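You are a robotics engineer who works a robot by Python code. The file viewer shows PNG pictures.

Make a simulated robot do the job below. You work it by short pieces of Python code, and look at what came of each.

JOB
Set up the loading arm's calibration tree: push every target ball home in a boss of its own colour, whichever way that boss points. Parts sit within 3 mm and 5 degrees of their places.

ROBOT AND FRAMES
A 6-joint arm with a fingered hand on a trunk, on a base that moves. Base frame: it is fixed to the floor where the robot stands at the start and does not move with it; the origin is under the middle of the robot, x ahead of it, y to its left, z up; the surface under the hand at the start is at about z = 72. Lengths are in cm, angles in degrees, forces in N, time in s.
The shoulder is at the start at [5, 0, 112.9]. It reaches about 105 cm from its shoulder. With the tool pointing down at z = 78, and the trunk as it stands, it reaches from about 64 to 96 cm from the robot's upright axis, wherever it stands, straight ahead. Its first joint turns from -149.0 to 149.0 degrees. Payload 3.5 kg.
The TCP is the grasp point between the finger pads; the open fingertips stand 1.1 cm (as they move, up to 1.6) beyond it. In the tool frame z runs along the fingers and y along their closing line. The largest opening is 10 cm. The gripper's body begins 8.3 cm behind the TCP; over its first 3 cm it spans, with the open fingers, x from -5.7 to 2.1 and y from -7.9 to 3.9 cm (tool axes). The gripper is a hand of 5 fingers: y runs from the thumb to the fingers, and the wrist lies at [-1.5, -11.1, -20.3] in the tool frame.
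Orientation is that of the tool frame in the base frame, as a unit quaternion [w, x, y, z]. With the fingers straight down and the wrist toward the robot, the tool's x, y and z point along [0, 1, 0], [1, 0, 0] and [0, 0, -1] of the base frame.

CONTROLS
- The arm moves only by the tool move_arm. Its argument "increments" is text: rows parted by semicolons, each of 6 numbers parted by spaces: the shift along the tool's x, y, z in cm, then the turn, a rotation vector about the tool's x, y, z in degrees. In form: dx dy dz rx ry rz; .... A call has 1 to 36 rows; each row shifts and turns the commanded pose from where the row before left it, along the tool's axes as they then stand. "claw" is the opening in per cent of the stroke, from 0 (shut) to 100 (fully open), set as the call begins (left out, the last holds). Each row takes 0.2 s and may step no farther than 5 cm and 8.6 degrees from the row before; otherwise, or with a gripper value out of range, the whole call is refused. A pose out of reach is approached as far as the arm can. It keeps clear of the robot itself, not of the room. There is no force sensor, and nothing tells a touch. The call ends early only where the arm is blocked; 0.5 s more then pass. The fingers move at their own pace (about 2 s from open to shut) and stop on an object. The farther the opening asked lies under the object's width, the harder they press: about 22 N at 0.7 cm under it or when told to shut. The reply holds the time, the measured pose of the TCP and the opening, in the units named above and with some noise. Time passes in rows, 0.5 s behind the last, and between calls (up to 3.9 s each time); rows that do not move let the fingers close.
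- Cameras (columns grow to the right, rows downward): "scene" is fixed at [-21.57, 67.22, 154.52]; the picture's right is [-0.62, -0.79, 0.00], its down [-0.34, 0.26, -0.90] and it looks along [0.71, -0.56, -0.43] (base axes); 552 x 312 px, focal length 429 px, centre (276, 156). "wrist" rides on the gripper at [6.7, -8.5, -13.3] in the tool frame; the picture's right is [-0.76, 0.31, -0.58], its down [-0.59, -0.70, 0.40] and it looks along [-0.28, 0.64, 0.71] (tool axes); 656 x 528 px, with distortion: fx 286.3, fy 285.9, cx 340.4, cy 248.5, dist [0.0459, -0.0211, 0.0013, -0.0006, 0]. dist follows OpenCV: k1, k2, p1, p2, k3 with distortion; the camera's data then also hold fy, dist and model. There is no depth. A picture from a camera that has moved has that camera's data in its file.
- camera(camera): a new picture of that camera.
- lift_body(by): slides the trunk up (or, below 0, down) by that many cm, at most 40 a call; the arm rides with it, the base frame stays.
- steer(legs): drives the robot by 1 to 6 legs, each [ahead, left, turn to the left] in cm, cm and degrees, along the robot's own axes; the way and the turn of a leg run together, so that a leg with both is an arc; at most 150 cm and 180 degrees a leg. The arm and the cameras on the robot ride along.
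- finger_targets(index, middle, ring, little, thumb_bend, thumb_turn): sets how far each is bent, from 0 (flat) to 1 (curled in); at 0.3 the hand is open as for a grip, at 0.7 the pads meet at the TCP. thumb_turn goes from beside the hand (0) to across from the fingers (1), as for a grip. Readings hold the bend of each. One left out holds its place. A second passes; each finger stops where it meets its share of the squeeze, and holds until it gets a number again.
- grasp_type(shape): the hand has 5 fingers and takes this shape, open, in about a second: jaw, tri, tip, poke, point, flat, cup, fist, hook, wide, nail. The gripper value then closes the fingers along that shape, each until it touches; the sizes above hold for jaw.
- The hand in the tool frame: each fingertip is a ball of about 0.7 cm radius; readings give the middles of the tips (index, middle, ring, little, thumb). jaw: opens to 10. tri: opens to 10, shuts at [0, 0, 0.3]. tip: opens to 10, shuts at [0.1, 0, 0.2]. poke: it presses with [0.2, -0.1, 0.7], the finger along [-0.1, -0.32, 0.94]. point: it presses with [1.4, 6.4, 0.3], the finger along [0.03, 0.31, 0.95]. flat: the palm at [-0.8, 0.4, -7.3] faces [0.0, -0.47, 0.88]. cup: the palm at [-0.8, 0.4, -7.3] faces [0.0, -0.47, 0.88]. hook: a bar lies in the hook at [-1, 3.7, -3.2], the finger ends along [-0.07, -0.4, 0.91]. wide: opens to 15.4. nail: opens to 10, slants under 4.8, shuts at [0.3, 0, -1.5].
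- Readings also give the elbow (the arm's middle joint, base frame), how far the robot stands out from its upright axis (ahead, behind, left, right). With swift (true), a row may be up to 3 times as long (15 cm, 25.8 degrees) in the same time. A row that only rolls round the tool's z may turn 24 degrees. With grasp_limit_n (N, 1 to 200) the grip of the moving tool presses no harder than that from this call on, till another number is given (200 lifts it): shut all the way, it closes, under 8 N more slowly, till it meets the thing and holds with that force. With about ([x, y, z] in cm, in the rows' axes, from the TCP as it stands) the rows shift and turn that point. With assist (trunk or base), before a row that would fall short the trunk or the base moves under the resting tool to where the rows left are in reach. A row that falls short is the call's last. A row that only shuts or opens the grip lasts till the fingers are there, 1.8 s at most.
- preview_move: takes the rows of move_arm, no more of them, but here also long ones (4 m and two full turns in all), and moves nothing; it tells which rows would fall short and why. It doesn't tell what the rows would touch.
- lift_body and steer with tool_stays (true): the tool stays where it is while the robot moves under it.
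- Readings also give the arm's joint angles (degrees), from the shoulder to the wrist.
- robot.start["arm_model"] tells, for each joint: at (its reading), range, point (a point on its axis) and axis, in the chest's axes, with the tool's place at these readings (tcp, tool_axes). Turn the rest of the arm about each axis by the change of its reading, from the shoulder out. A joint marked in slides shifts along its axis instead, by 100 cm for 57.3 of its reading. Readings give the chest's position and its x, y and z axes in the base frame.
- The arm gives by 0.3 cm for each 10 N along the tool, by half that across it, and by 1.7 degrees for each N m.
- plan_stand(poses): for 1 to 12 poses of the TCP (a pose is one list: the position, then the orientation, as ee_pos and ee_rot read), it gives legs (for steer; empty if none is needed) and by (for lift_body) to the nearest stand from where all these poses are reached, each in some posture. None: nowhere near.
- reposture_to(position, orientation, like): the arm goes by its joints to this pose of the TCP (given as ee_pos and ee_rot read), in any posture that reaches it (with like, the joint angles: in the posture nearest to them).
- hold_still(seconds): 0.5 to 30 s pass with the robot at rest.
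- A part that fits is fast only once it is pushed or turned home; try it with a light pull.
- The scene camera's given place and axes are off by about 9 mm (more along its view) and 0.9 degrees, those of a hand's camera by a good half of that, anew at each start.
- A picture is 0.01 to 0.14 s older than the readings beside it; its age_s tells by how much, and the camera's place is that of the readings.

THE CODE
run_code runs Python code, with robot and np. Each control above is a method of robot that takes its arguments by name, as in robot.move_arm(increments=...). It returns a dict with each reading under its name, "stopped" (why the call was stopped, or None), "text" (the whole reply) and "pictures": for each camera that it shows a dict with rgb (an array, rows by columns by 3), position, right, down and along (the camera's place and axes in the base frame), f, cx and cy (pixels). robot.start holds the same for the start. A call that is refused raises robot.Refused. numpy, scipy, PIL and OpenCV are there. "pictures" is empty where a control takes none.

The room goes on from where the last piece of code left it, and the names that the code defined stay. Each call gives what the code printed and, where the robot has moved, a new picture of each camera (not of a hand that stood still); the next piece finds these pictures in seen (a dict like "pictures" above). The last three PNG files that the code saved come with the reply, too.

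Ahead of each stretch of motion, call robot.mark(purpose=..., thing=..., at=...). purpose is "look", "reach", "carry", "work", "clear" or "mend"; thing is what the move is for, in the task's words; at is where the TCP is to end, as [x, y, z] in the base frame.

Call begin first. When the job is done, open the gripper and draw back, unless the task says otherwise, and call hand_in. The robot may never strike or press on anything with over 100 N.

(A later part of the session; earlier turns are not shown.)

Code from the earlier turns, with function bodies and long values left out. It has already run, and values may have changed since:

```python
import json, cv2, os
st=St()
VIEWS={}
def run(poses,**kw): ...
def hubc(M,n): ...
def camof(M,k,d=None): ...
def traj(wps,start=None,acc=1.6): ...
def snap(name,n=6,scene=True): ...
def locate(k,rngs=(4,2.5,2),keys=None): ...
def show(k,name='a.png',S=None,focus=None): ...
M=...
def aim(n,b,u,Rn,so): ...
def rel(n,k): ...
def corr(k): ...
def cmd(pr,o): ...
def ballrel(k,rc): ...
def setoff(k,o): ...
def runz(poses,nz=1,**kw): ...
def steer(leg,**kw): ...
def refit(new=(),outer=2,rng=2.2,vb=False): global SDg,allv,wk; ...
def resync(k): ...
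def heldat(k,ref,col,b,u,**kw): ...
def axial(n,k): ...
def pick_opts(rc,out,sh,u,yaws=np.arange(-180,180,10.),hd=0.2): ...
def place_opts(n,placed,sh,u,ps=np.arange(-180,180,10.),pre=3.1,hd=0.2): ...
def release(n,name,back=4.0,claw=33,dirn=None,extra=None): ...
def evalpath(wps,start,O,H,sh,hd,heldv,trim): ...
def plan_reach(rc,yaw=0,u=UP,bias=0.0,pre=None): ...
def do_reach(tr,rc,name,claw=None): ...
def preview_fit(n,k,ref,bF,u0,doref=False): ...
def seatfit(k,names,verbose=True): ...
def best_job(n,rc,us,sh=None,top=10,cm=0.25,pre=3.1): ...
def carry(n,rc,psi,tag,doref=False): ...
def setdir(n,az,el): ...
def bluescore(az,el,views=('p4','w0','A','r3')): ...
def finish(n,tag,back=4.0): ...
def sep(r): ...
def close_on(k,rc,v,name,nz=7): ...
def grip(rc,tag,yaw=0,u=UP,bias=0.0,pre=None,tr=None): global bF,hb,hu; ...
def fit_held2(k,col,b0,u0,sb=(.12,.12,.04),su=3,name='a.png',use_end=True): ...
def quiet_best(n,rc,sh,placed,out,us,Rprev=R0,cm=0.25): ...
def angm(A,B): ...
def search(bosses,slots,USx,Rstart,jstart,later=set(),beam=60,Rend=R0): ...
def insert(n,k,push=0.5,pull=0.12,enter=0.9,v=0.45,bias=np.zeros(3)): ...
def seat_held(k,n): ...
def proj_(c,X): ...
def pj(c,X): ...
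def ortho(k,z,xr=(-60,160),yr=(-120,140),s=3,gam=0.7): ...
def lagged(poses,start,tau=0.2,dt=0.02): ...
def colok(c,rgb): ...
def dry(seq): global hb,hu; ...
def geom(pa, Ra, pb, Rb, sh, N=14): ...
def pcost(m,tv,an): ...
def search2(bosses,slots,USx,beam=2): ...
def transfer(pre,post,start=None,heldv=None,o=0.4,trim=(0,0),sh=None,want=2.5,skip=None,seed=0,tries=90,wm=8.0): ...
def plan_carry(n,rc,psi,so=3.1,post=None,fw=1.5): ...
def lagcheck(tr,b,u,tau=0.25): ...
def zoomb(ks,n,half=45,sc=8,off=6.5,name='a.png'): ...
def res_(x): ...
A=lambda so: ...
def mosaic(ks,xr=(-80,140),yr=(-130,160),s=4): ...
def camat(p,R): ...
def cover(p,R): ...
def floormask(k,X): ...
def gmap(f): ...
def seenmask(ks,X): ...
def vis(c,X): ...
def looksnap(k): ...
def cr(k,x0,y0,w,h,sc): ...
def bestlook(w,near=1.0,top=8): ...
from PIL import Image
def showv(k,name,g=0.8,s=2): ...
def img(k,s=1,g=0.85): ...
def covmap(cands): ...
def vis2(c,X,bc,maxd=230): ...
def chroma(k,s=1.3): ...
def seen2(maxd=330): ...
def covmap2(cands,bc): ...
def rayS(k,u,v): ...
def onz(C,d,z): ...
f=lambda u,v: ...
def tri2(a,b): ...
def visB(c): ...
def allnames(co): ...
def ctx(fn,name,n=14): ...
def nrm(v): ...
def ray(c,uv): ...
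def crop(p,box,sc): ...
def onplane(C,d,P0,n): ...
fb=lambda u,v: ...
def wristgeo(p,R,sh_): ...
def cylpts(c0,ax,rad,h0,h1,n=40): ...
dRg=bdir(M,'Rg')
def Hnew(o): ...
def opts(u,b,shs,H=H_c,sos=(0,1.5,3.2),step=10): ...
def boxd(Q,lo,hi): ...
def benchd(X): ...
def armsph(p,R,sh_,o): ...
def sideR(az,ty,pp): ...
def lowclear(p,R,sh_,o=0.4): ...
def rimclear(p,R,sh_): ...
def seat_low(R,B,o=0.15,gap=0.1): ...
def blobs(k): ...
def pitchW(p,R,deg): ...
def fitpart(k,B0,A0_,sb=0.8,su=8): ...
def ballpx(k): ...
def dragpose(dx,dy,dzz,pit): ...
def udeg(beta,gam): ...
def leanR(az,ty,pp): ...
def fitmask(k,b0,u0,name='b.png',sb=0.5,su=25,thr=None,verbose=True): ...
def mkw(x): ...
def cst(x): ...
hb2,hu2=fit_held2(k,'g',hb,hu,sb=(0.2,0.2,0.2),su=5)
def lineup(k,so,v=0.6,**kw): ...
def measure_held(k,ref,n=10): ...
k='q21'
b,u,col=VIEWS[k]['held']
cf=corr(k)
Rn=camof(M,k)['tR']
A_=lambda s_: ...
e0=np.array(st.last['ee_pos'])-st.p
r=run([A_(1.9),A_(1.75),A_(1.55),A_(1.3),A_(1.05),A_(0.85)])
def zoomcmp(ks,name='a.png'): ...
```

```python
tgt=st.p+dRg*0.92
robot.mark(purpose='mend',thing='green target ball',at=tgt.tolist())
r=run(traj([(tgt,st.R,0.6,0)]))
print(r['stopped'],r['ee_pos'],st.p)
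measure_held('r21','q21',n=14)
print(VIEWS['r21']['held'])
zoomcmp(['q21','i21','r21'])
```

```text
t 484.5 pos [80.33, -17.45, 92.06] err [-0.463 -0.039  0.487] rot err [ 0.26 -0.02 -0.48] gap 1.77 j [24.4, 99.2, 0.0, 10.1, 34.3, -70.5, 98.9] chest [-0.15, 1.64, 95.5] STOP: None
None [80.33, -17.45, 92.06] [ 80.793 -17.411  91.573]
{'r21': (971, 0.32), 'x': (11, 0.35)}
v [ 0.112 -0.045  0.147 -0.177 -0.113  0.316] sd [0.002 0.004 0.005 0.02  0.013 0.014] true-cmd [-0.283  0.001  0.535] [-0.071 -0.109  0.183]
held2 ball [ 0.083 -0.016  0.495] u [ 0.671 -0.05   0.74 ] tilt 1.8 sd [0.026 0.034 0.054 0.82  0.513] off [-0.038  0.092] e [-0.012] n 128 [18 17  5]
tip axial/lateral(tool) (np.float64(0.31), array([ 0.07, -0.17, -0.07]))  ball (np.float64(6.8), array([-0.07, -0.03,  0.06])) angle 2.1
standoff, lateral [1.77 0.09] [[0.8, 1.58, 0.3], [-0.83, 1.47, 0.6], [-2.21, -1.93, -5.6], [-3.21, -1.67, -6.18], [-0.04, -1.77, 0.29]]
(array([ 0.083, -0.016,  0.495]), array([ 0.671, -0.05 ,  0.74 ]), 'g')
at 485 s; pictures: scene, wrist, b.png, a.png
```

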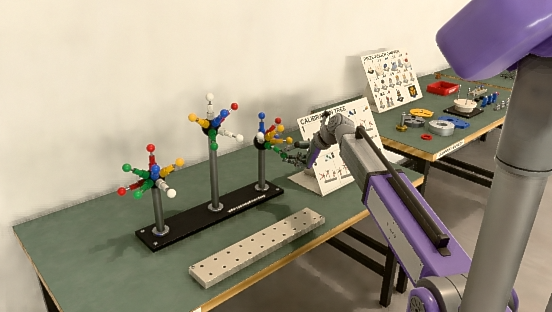

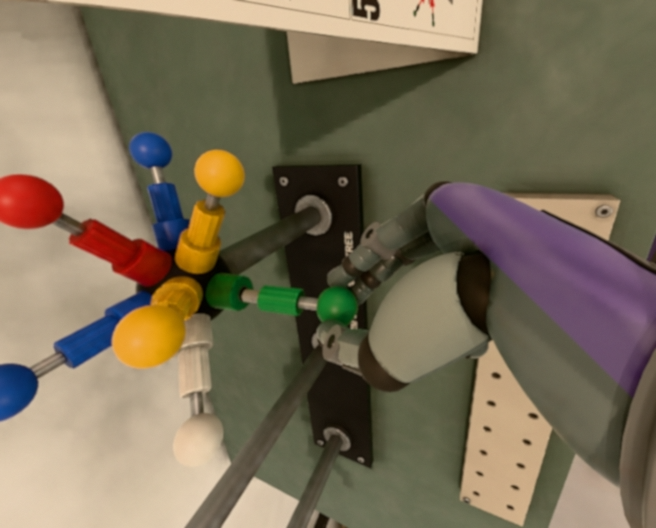

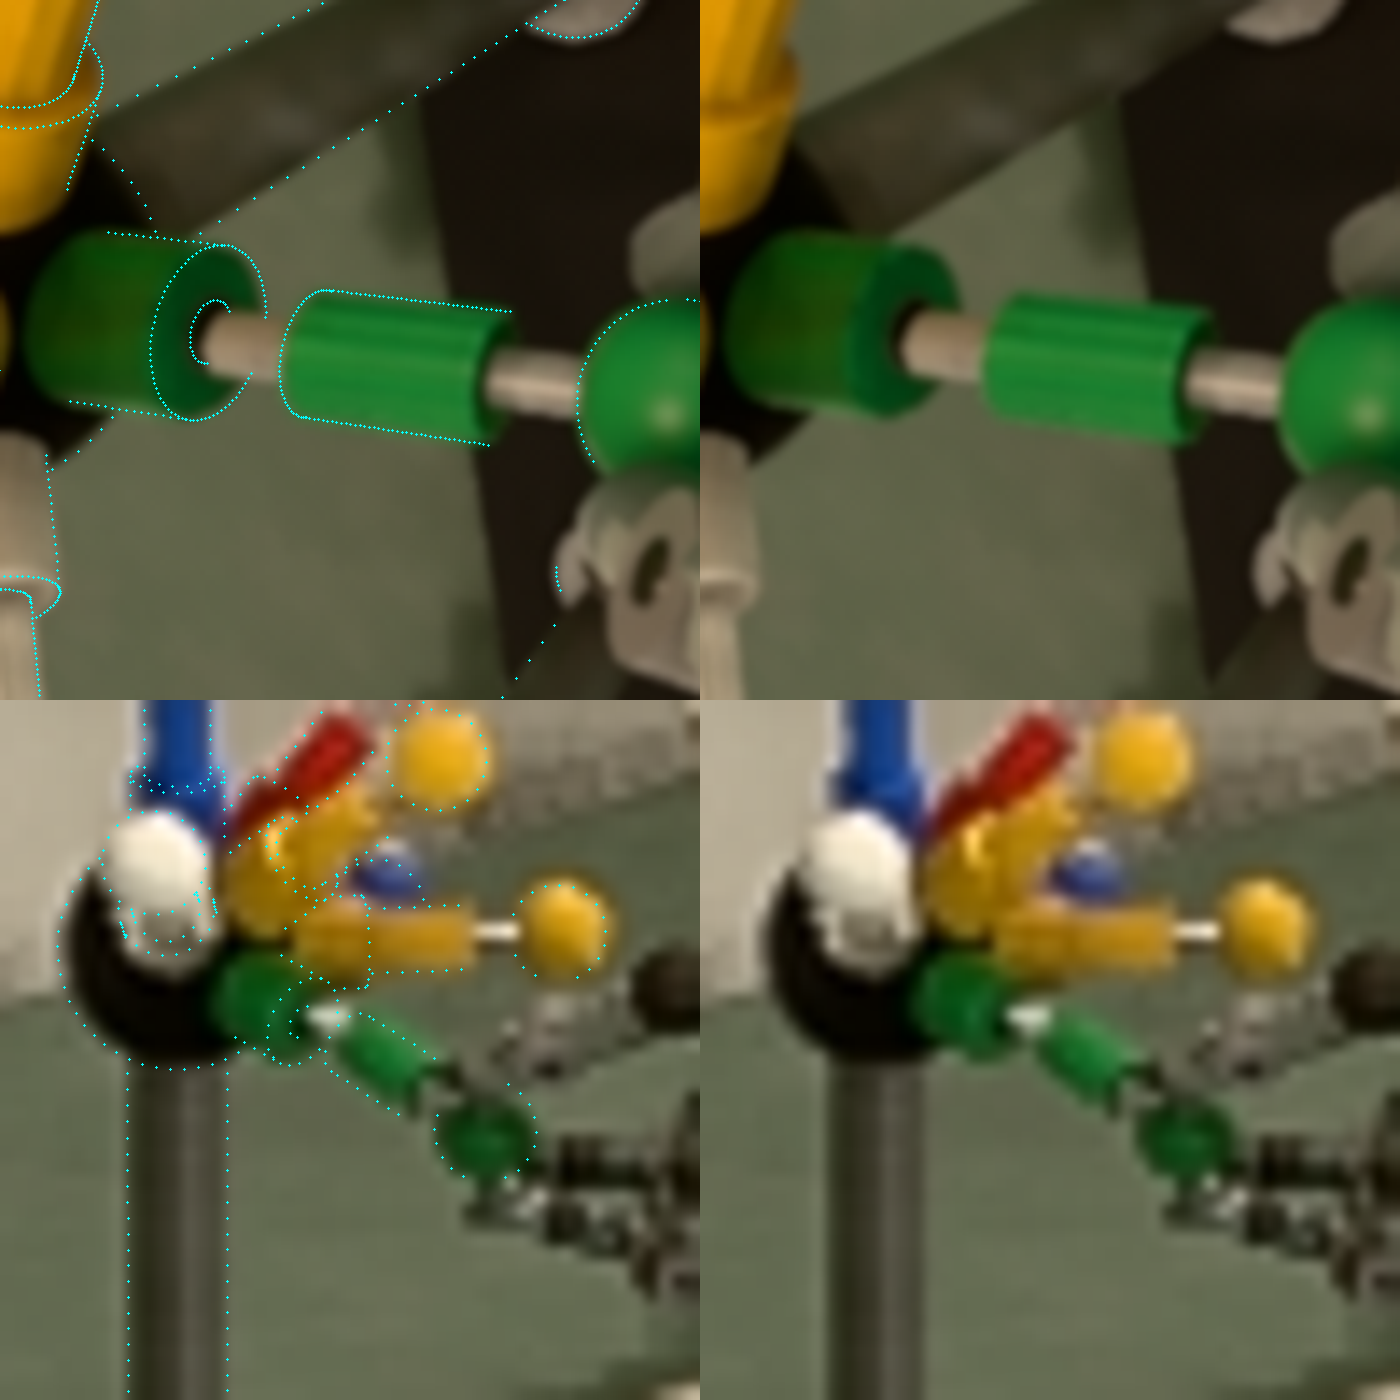

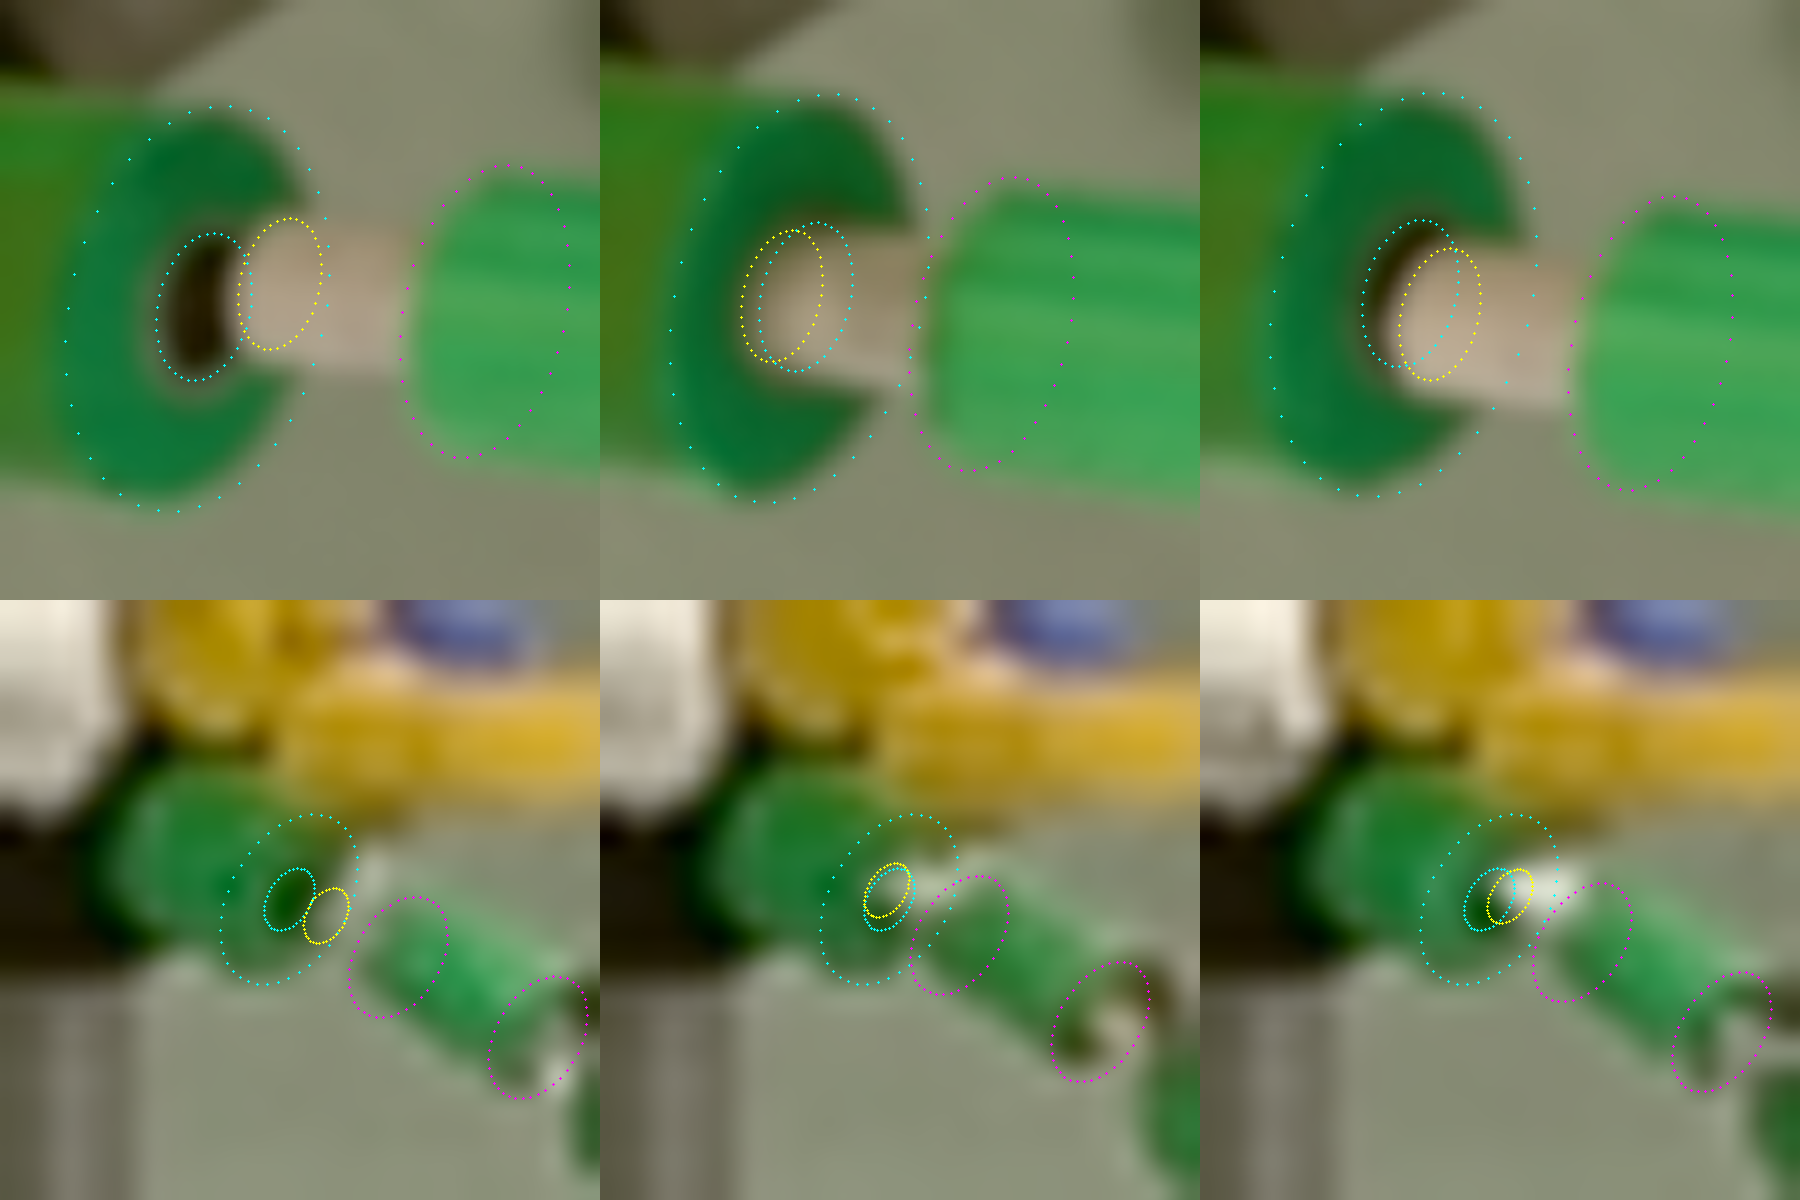

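```python
b,u,col=VIEWS['r21']['held'];cf=corr('r21');Rn=camof(M,'r21')['tR'];A_=lambda s_:cf(aim('Rg',b,u,Rn,s_))
robot.mark(purpose='work',thing='green target ball',at=A_(0)[0].tolist())
r=run(traj([(*A_(1.72),0.6,0.0),(*A_(1.55),0.5,0)]))
print(r['stopped'],r['ee_pos'],st.p)
measure_held('s21','r21',n=14)
print(VIEWS['s21']['held'])
zoomcmp(['r21','s21'])
```

```text
t 485.5 pos [80.52, -17.67, 92.06] err [-0.502 -0.175  0.449] rot err [ 0.46  0.2  -0.32] gap 1.8 j [24.4, 99.6, 0.0, 10.6, 33.7, -72.7, 99.0] chest [-0.15, 1.64, 95.49] STOP: None
None [80.52, -17.67, 92.06] [ 81.022 -17.495  91.611]
{'s21': (1006, 0.33), 'x': (11, 0.35)}
v [ 0.076 -0.091  0.154 -0.231 -0.257  0.229] sd [0.002 0.004 0.005 0.019 0.012 0.013] true-cmd [-0.345 -0.088  0.522] [ 0.091 -0.181  0.146]
held2 ball [0.082 0.026 0.535] u [ 0.684 -0.044  0.728] tilt 1.0 sd [0.026 0.032 0.052 0.78  0.488] off [0.109 0.017] e [-0.041] n 130 [21 17  4]
tip axial/lateral(tool) (np.float64(0.13), array([ 0.13,  0.11, -0.11]))  ball (np.float64(6.63), array([ 0.04,  0.08, -0.03])) angle 1.1
standoff, lateral [1.6  0.09] [[0.8, 1.58, 0.3], [-0.83, 1.47, 0.6], [-2.21, -1.93, -5.6], [-3.21, -1.67, -6.18], [-0.04, -1.77, 0.29]]
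(array([0.082, 0.026, 0.535]), array([ 0.684, -0.044,  0.728]), 'g')
at 485 s; pictures: scene, wrist, b.png, a.png
```

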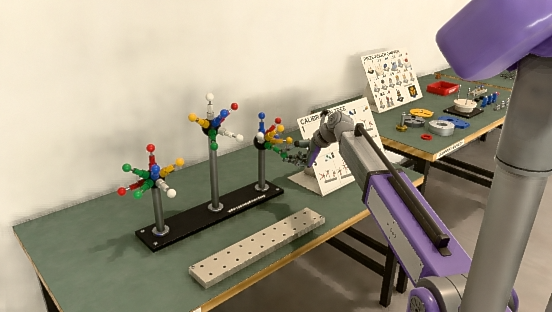

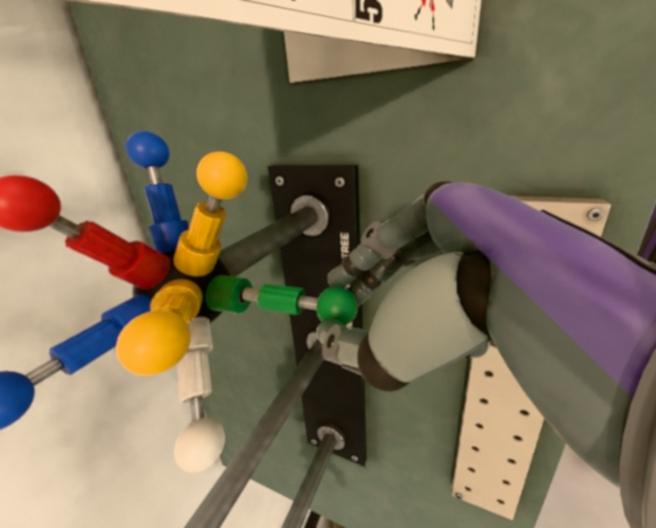

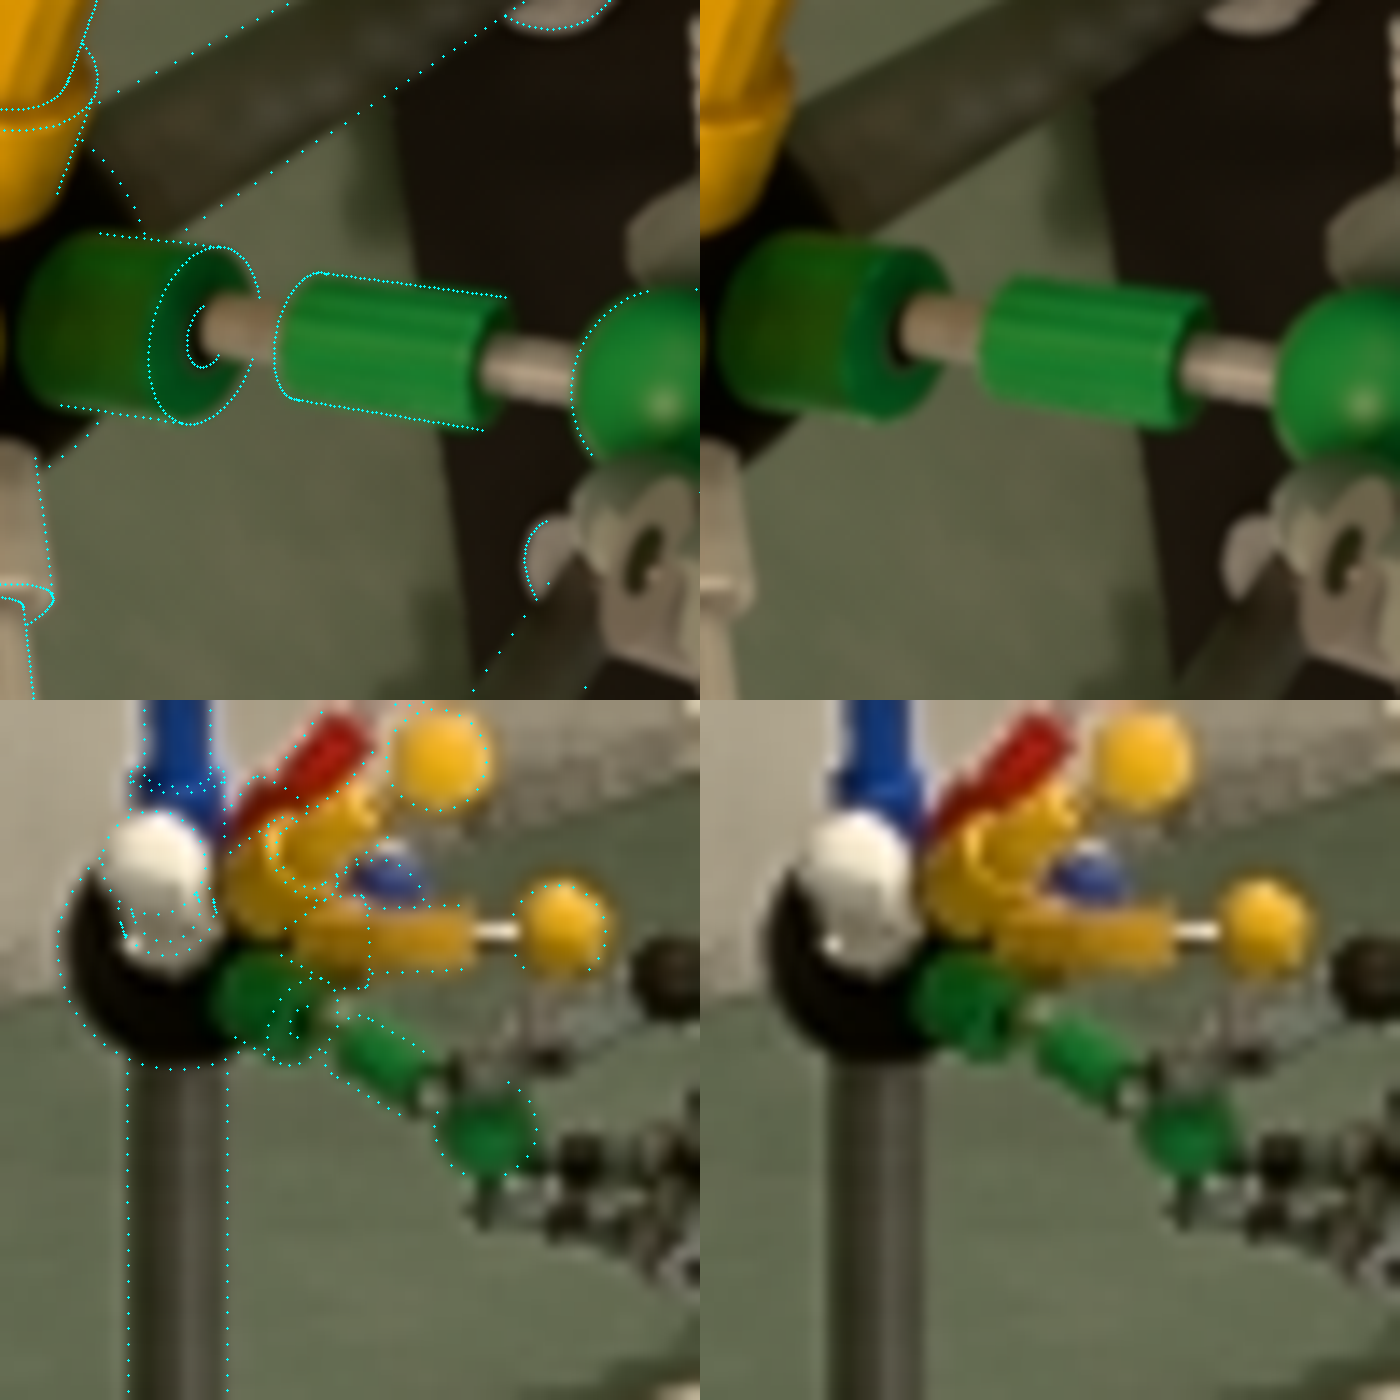

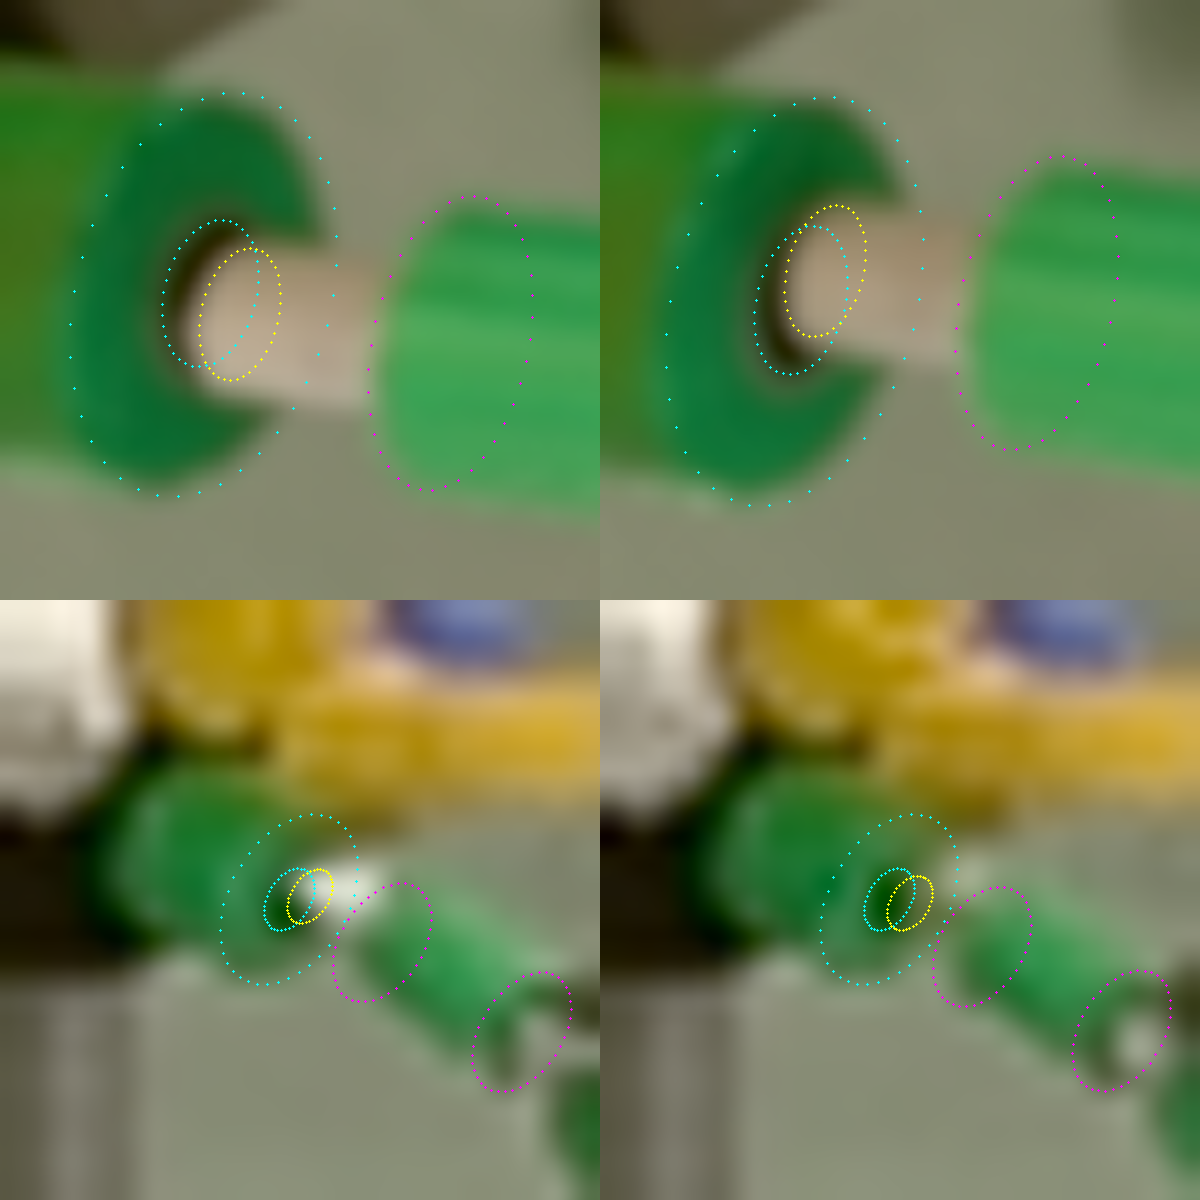

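```python
def latcomp(k):
    c=camof(M,k);b,u,_=VIEWS[k]['held'];F_=hubc(M,'Rg')+dRg*(M['dim'][1]+M['lRg'][0])
    tc=c['tp']+c['tR']@np.array([6.7,-8.5,-13.3])-F_;tc-=dRg*(tc@dRg);tc/=np.linalg.norm(tc);dn=np.cross(dRg,tc);dn*=np.sign(dn[1])
    v=c['tp']+c['tR']@(b+u*M['tg'][4])-F_
    return np.round([v@dRg,v@tc,v@dn],3),tc,dn
for k_ in ['p21','q21','i21','r21','s21']: print(k_,latcomp(k_)[0])
o_,tc_,dn_=latcomp('s21');print(tc_,dn_)
dl=-(o_[1]+0.14)*tc_-o_[2]*dn_*0.95
print(dl)
r=run([(st.p+dl*0.5,st.R),(st.p+dl,st.R),(st.p+dl,st.R)])
measure_held('t21','s21',n=14)
print(VIEWS['t21']['held'],latcomp('t21')[0])
zoomcmp(['s21','t21'])
```

```text
p21 [2.279 0.315 0.261]
q21 [ 0.48   0.05  -0.171]
i21 [-0.15   0.088  0.013]
r21 [0.306 0.172 0.095]
s21 [ 0.129  0.088 -0.182]
[-0.018 -0.591  0.806] [-0.112  0.802  0.586]
[-0.015  0.274 -0.082]
t 486.1 pos [80.57, -17.42, 91.89] err [-0.437 -0.199  0.361] rot err [ 0.58  0.11 -0.37] gap 1.8 j [24.2, 99.5, 0.0, 10.5, 33.7, -72.5, 99.1] chest [-0.15, 1.64, 95.49] STOP: None
{'t21': (978, 0.32), 'x': (11, 0.35)}
v [ 0.05  -0.144  0.087 -0.337 -0.144  0.259] sd [0.002 0.004 0.005 0.019 0.012 0.013] true-cmd [-0.349 -0.119  0.491] [ 0.094 -0.217  0.127]
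held2 ball [0.08  0.025 0.536] u [ 0.683 -0.043  0.729] tilt 0.1 sd [0.025 0.032 0.052 0.779 0.494] off [0.178 0.076] e [-0.036] n 130 [21 17  5]
tip axial/lateral(tool) (np.float64(0.14), array([-0.07,  0.13,  0.07]))  ball (np.float64(6.64), array([-0.16,  0.09,  0.15])) angle 1.1
standoff, lateral [1.61 0.24] [[0.8, 1.58, 0.3], [-0.83, 1.47, 0.6], [-2.21, -1.93, -5.6], [-3.21, -1.67, -6.18], [-0.04, -1.77, 0.29]]
(array([0.08 , 0.025, 0.536]), array([ 0.683, -0.043,  0.729]), 'g') [ 0.138 -0.153 -0.053]
at 486 s; pictures: scene, wrist, b.png, a.png
```

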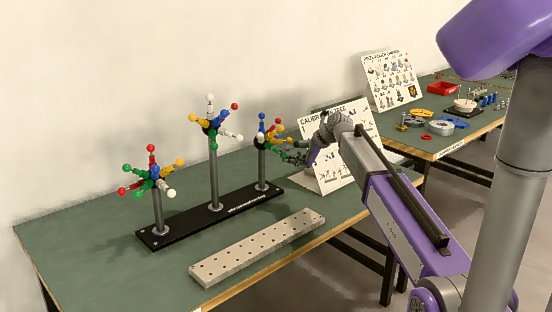

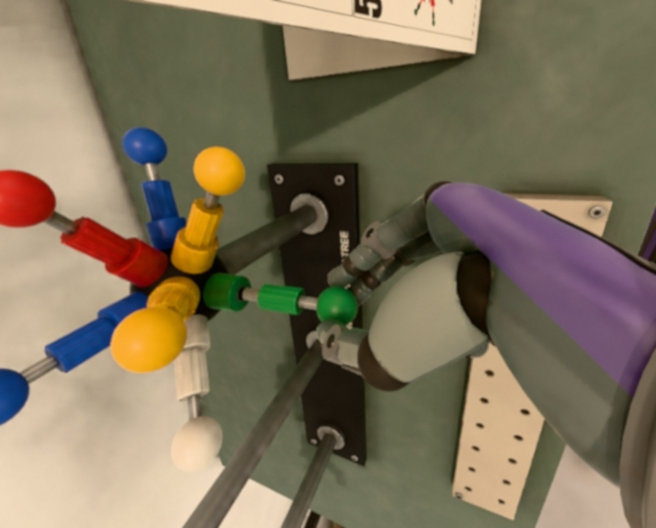

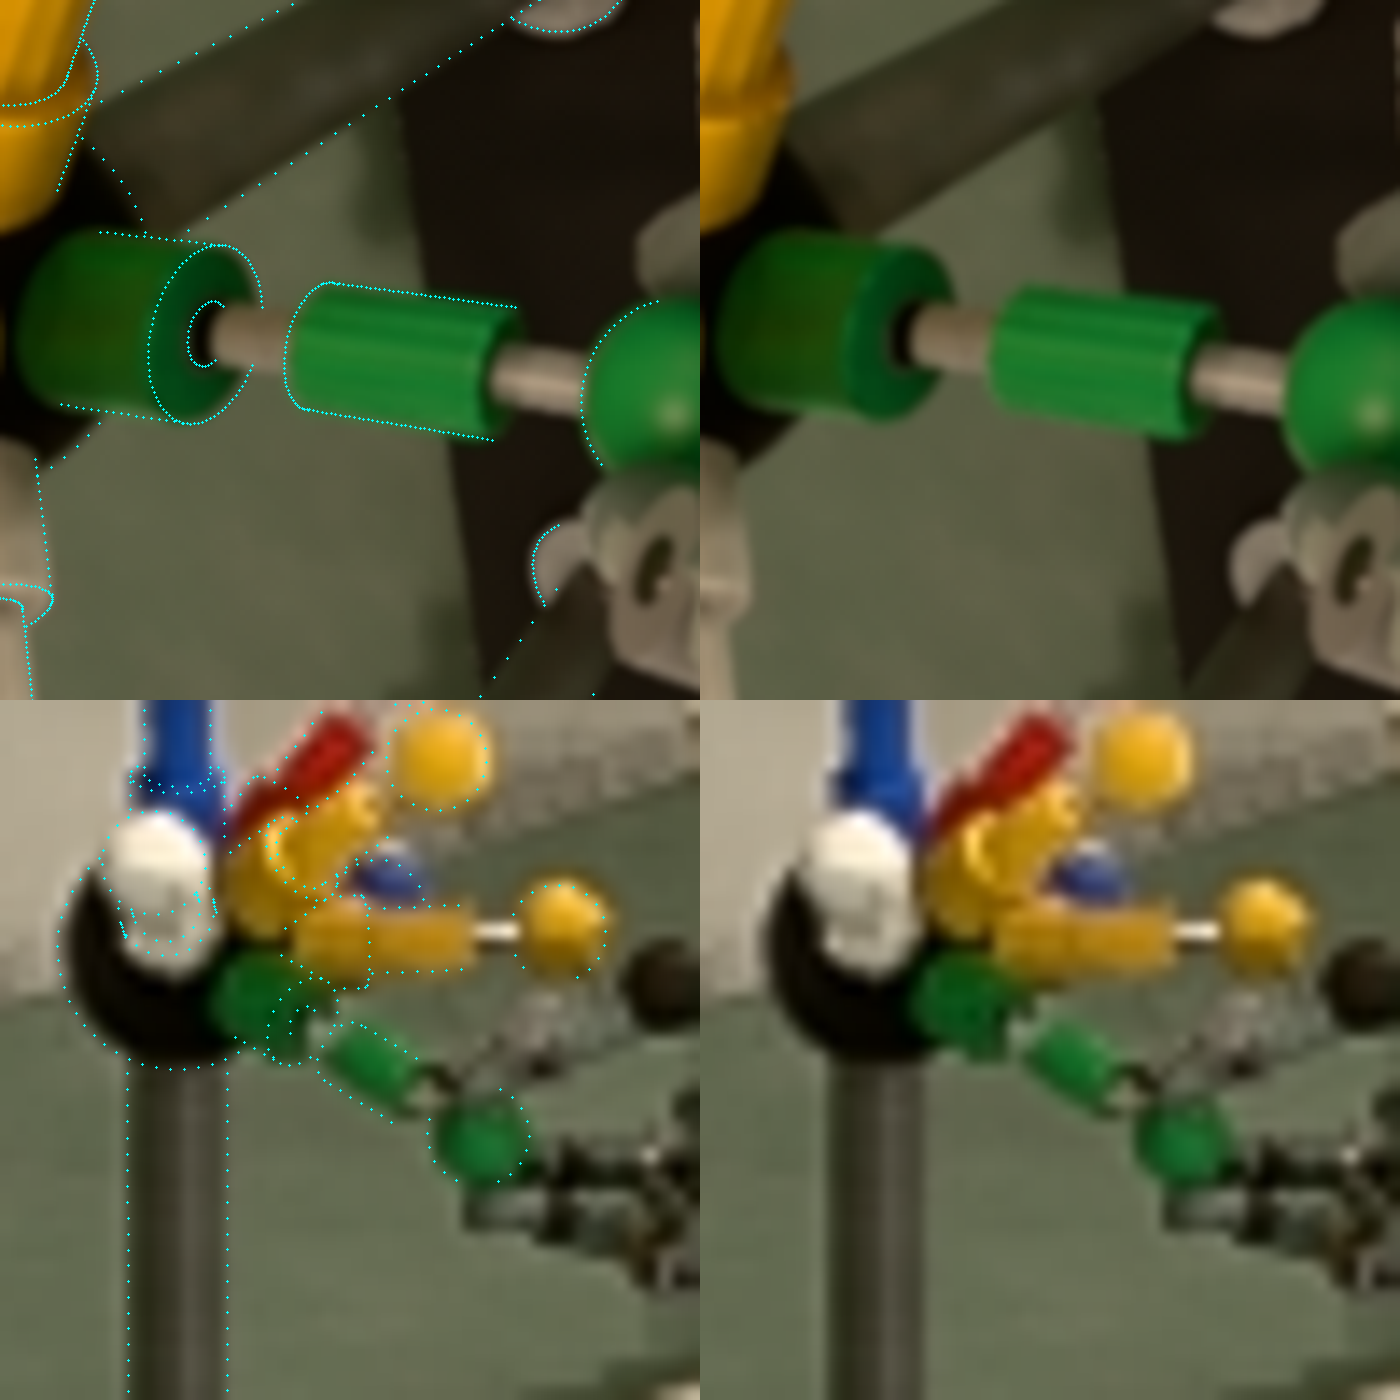

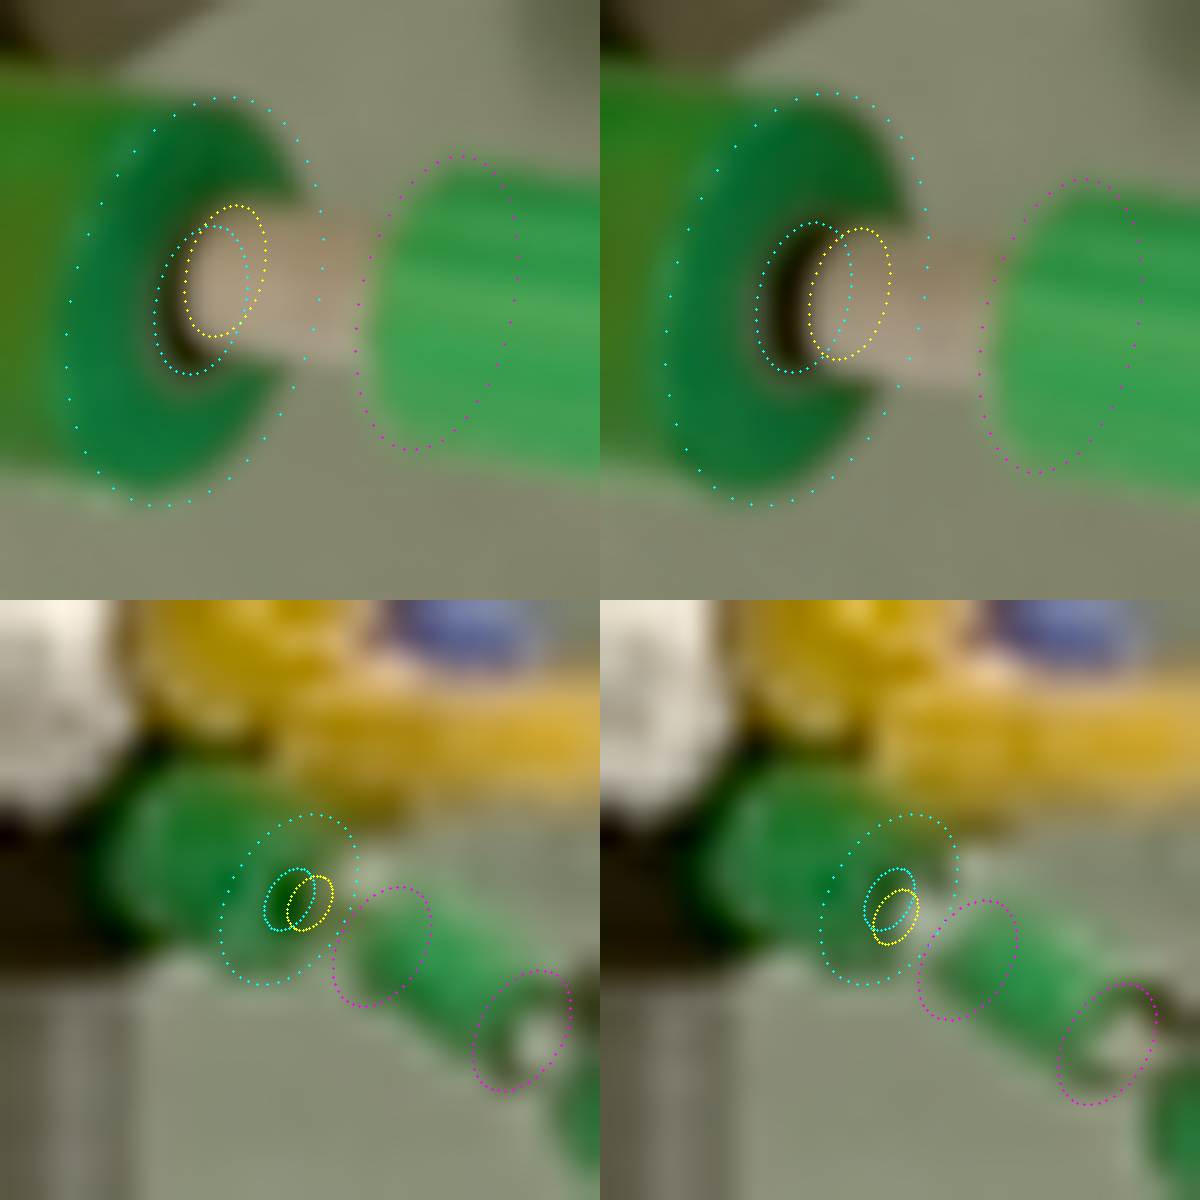

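```python
e0=np.array(st.last['ee_pos'])-st.p
p0=st.p.copy();R0_=st.R.copy()
tgt=p0+dn_*0.04+tc_*0.02-dRg*0.75
robot.mark(purpose='work',thing='green target ball',at=(p0-dRg*1.61).tolist())
r=run(traj([(p0+dn_*0.04+tc_*0.02-dRg*0.12,R0_,0.5,0.05),(tgt,R0_,0.45,0)]))
print('give',(np.array(r['ee_pos'])-st.p-e0)@dRg)
measure_held('u21','t21',n=10)
print(VIEWS['u21']['held'],latcomp('u21')[0])
zoomcmp(['t21','u21'])
```

```text
t 486.8 pos [81.22, -17.39, 92.07] err [-0.527 -0.249  0.441] rot err [ 0.46  0.2  -0.32] gap 1.8 j [24.0, 99.5, 0.0, 10.9, 33.5, -72.3, 99.3] chest [-0.15, 1.64, 95.49] STOP: None
give 0.08724419681803523
{'u21': (987, 0.32), 'x': (11, 0.35)}
v [ 0.067 -0.058  0.152 -0.233 -0.263  0.215] sd [0.002 0.004 0.005 0.019 0.012 0.013] true-cmd [-0.376 -0.17   0.482] [ 0.08  -0.187  0.155]
held2 ball [0.078 0.    0.525] u [ 0.679 -0.042  0.733] tilt 0.3 sd [0.027 0.034 0.054 0.761 0.495] off [0.046 0.039] e [-0.052] n 126 [22 17  5]
tip axial/lateral(tool) (np.float64(-0.57), array([-0.07,  0.09,  0.07]))  ball (np.float64(5.93), array([-0.13,  0.05,  0.12])) angle 0.8
standoff, lateral [0.9  0.18] [[0.8, 1.58, 0.3], [-0.83, 1.47, 0.6], [-2.21, -1.93, -5.6], [-3.21, -1.67, -6.18], [-0.04, -1.77, 0.29]]
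(array([0.078, 0.   , 0.525]), array([ 0.679, -0.042,  0.733]), 'g') [-0.572 -0.128 -0.026]
at 487 s; pictures: scene, wrist, b.png, a.png
```

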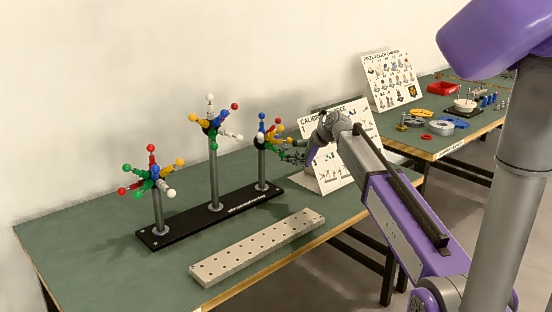

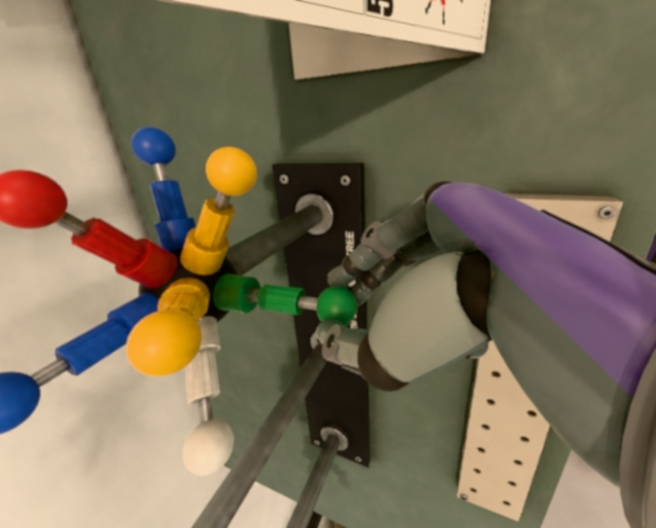

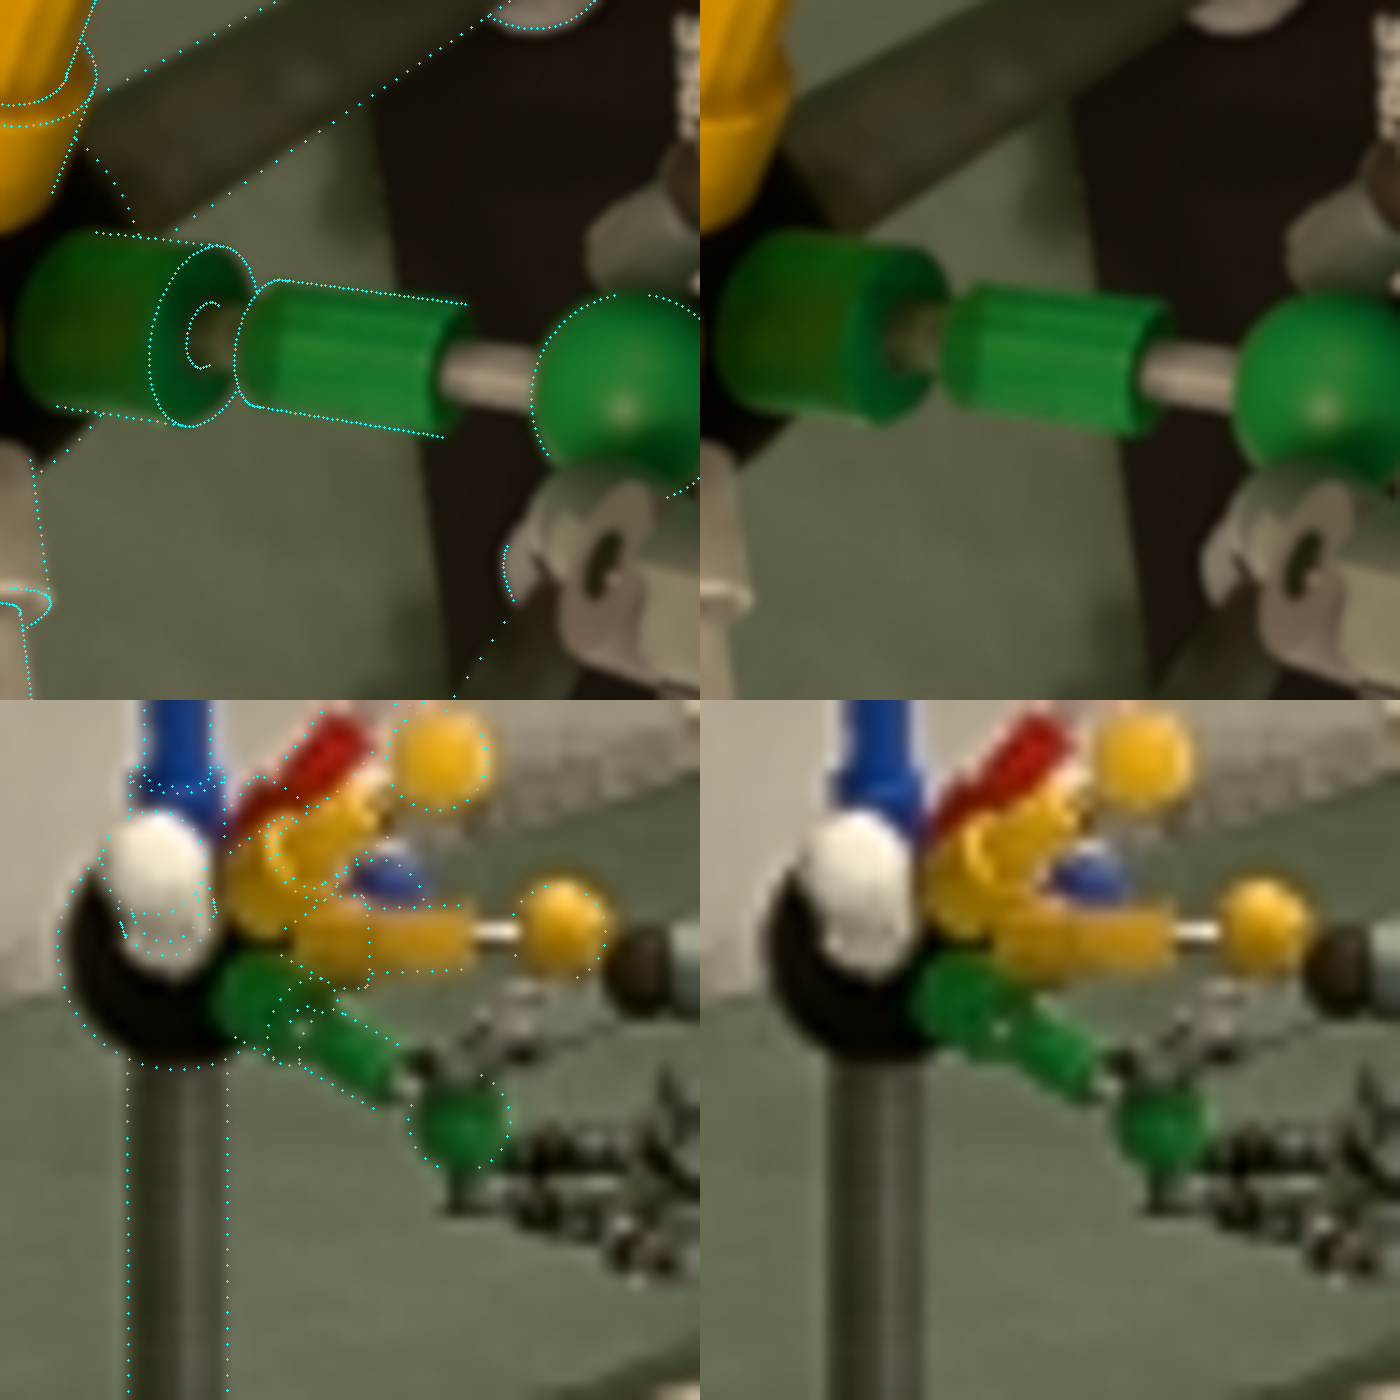

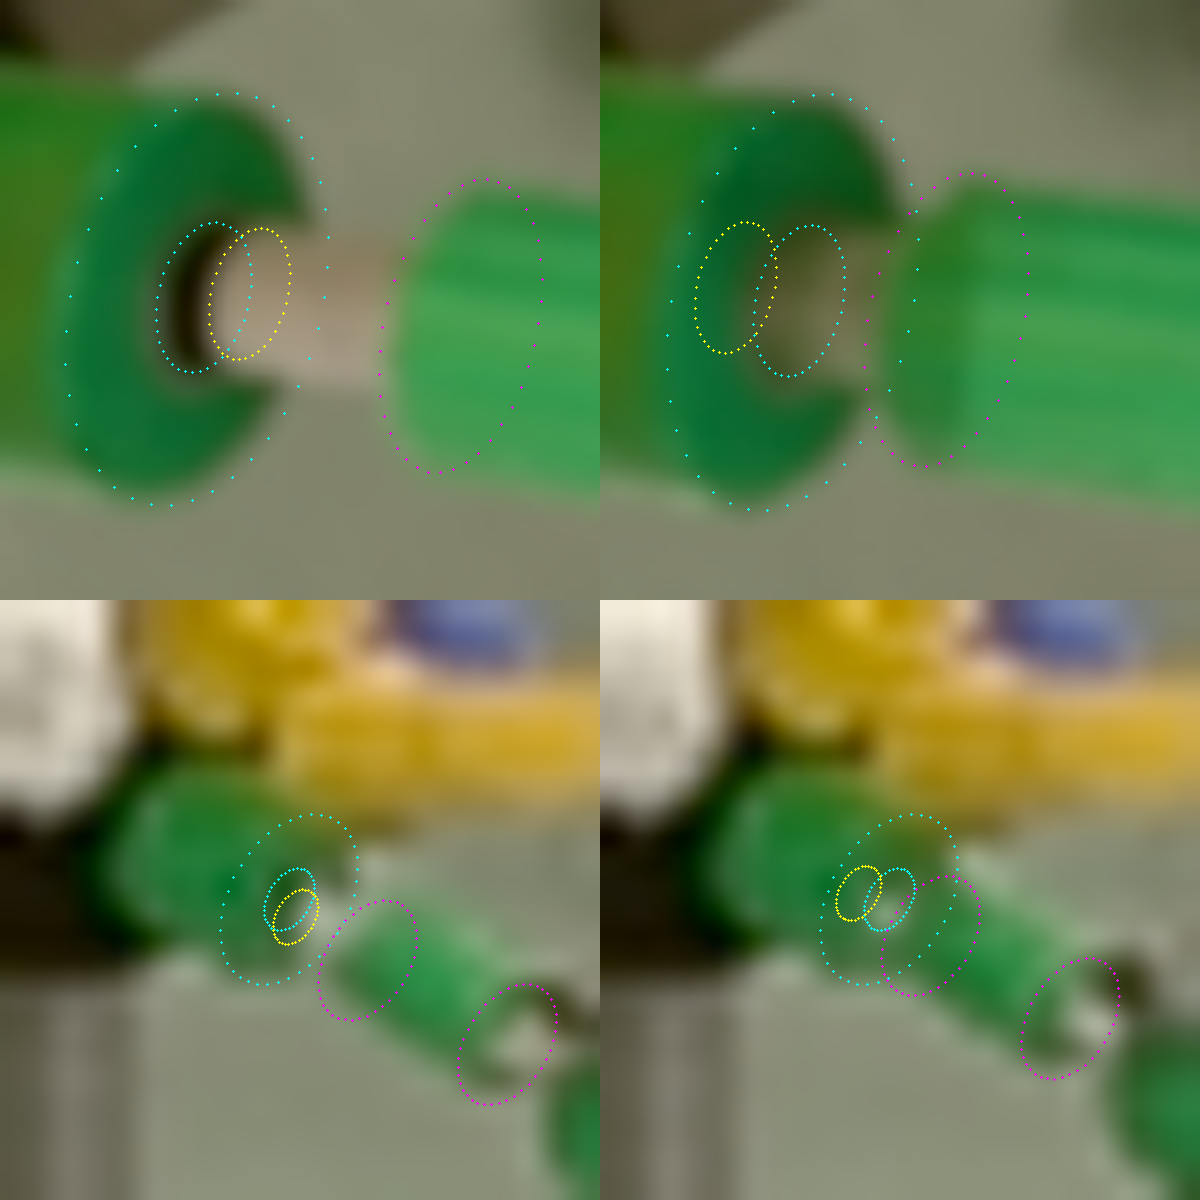

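```python
p1=st.p.copy();R1_=st.R.copy();s1=0.97
P_=lambda s_:(p1+dRg*(s_-s1),R1_)
robot.mark(purpose='work',thing='green target ball',at=P_(0)[0].tolist())
r=run([P_(0.8),P_(0.45),P_(0.0),P_(-0.3),P_(-0.55),P_(-0.55),P_(-0.55),P_(-0.15),P_(0.12)],grasp_limit_n=17)
print('give',(np.array(r['ee_pos'])-st.p-e0)@dRg)
measure_held('v21','u21',n=12)
print(VIEWS['v21']['held'],latcomp('v21')[0])
print(seat_held('v21','Rg'))
zoomcmp(['u21','v21'])
```

```text
t 488.9 pos [82.13, -17.3, 92.21] err [-0.462 -0.227  0.512] rot err [ 0.5  -0.01 -0.33] gap 1.71 j [23.6, 99.5, 0.0, 11.4, 33.3, -72.2, 99.7] chest [-0.14, 1.62, 95.5] STOP: None
give 0.014603454245896331
{'v21': (1010, 0.33), 'x': (11, 0.35)}
v [ 0.119 -0.097  0.135 -0.301 -0.067  0.191] sd [0.002 0.003 0.004 0.018 0.012 0.012] true-cmd [-0.288 -0.177  0.608] [ 0.037 -0.189  0.165]
held2 ball [0.126 0.023 0.446] u [ 0.666 -0.033  0.745] tilt 1.2 sd [0.026 0.035 0.053 0.915 0.588] off [0.085 0.109] e [0.] n 98 [20 15  2]
tip axial/lateral(tool) (np.float64(-1.49), array([-0.05,  0.07,  0.05]))  ball (np.float64(5.01), array([-0.02, -0.04,  0.02])) angle 1.0
standoff, lateral [-0.02  0.05] [[0.8, 1.58, 0.3], [-0.89, 1.46, 0.5], [-2.21, -1.93, -5.6], [-3.21, -1.67, -6.18], [0.07, -1.7, 0.26]]
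(array([0.126, 0.023, 0.446]), array([ 0.666, -0.033,  0.745]), 'g') [-1.492 -0.094 -0.018]
seat Rg axial -0.02 lateral 0.03 sd 0.03 n 29
{'Rg': (np.float64(-0.016321690034765624), np.float64(0.03234642012248763))}
at 489 s; pictures: scene, wrist, b.png, a.png
```

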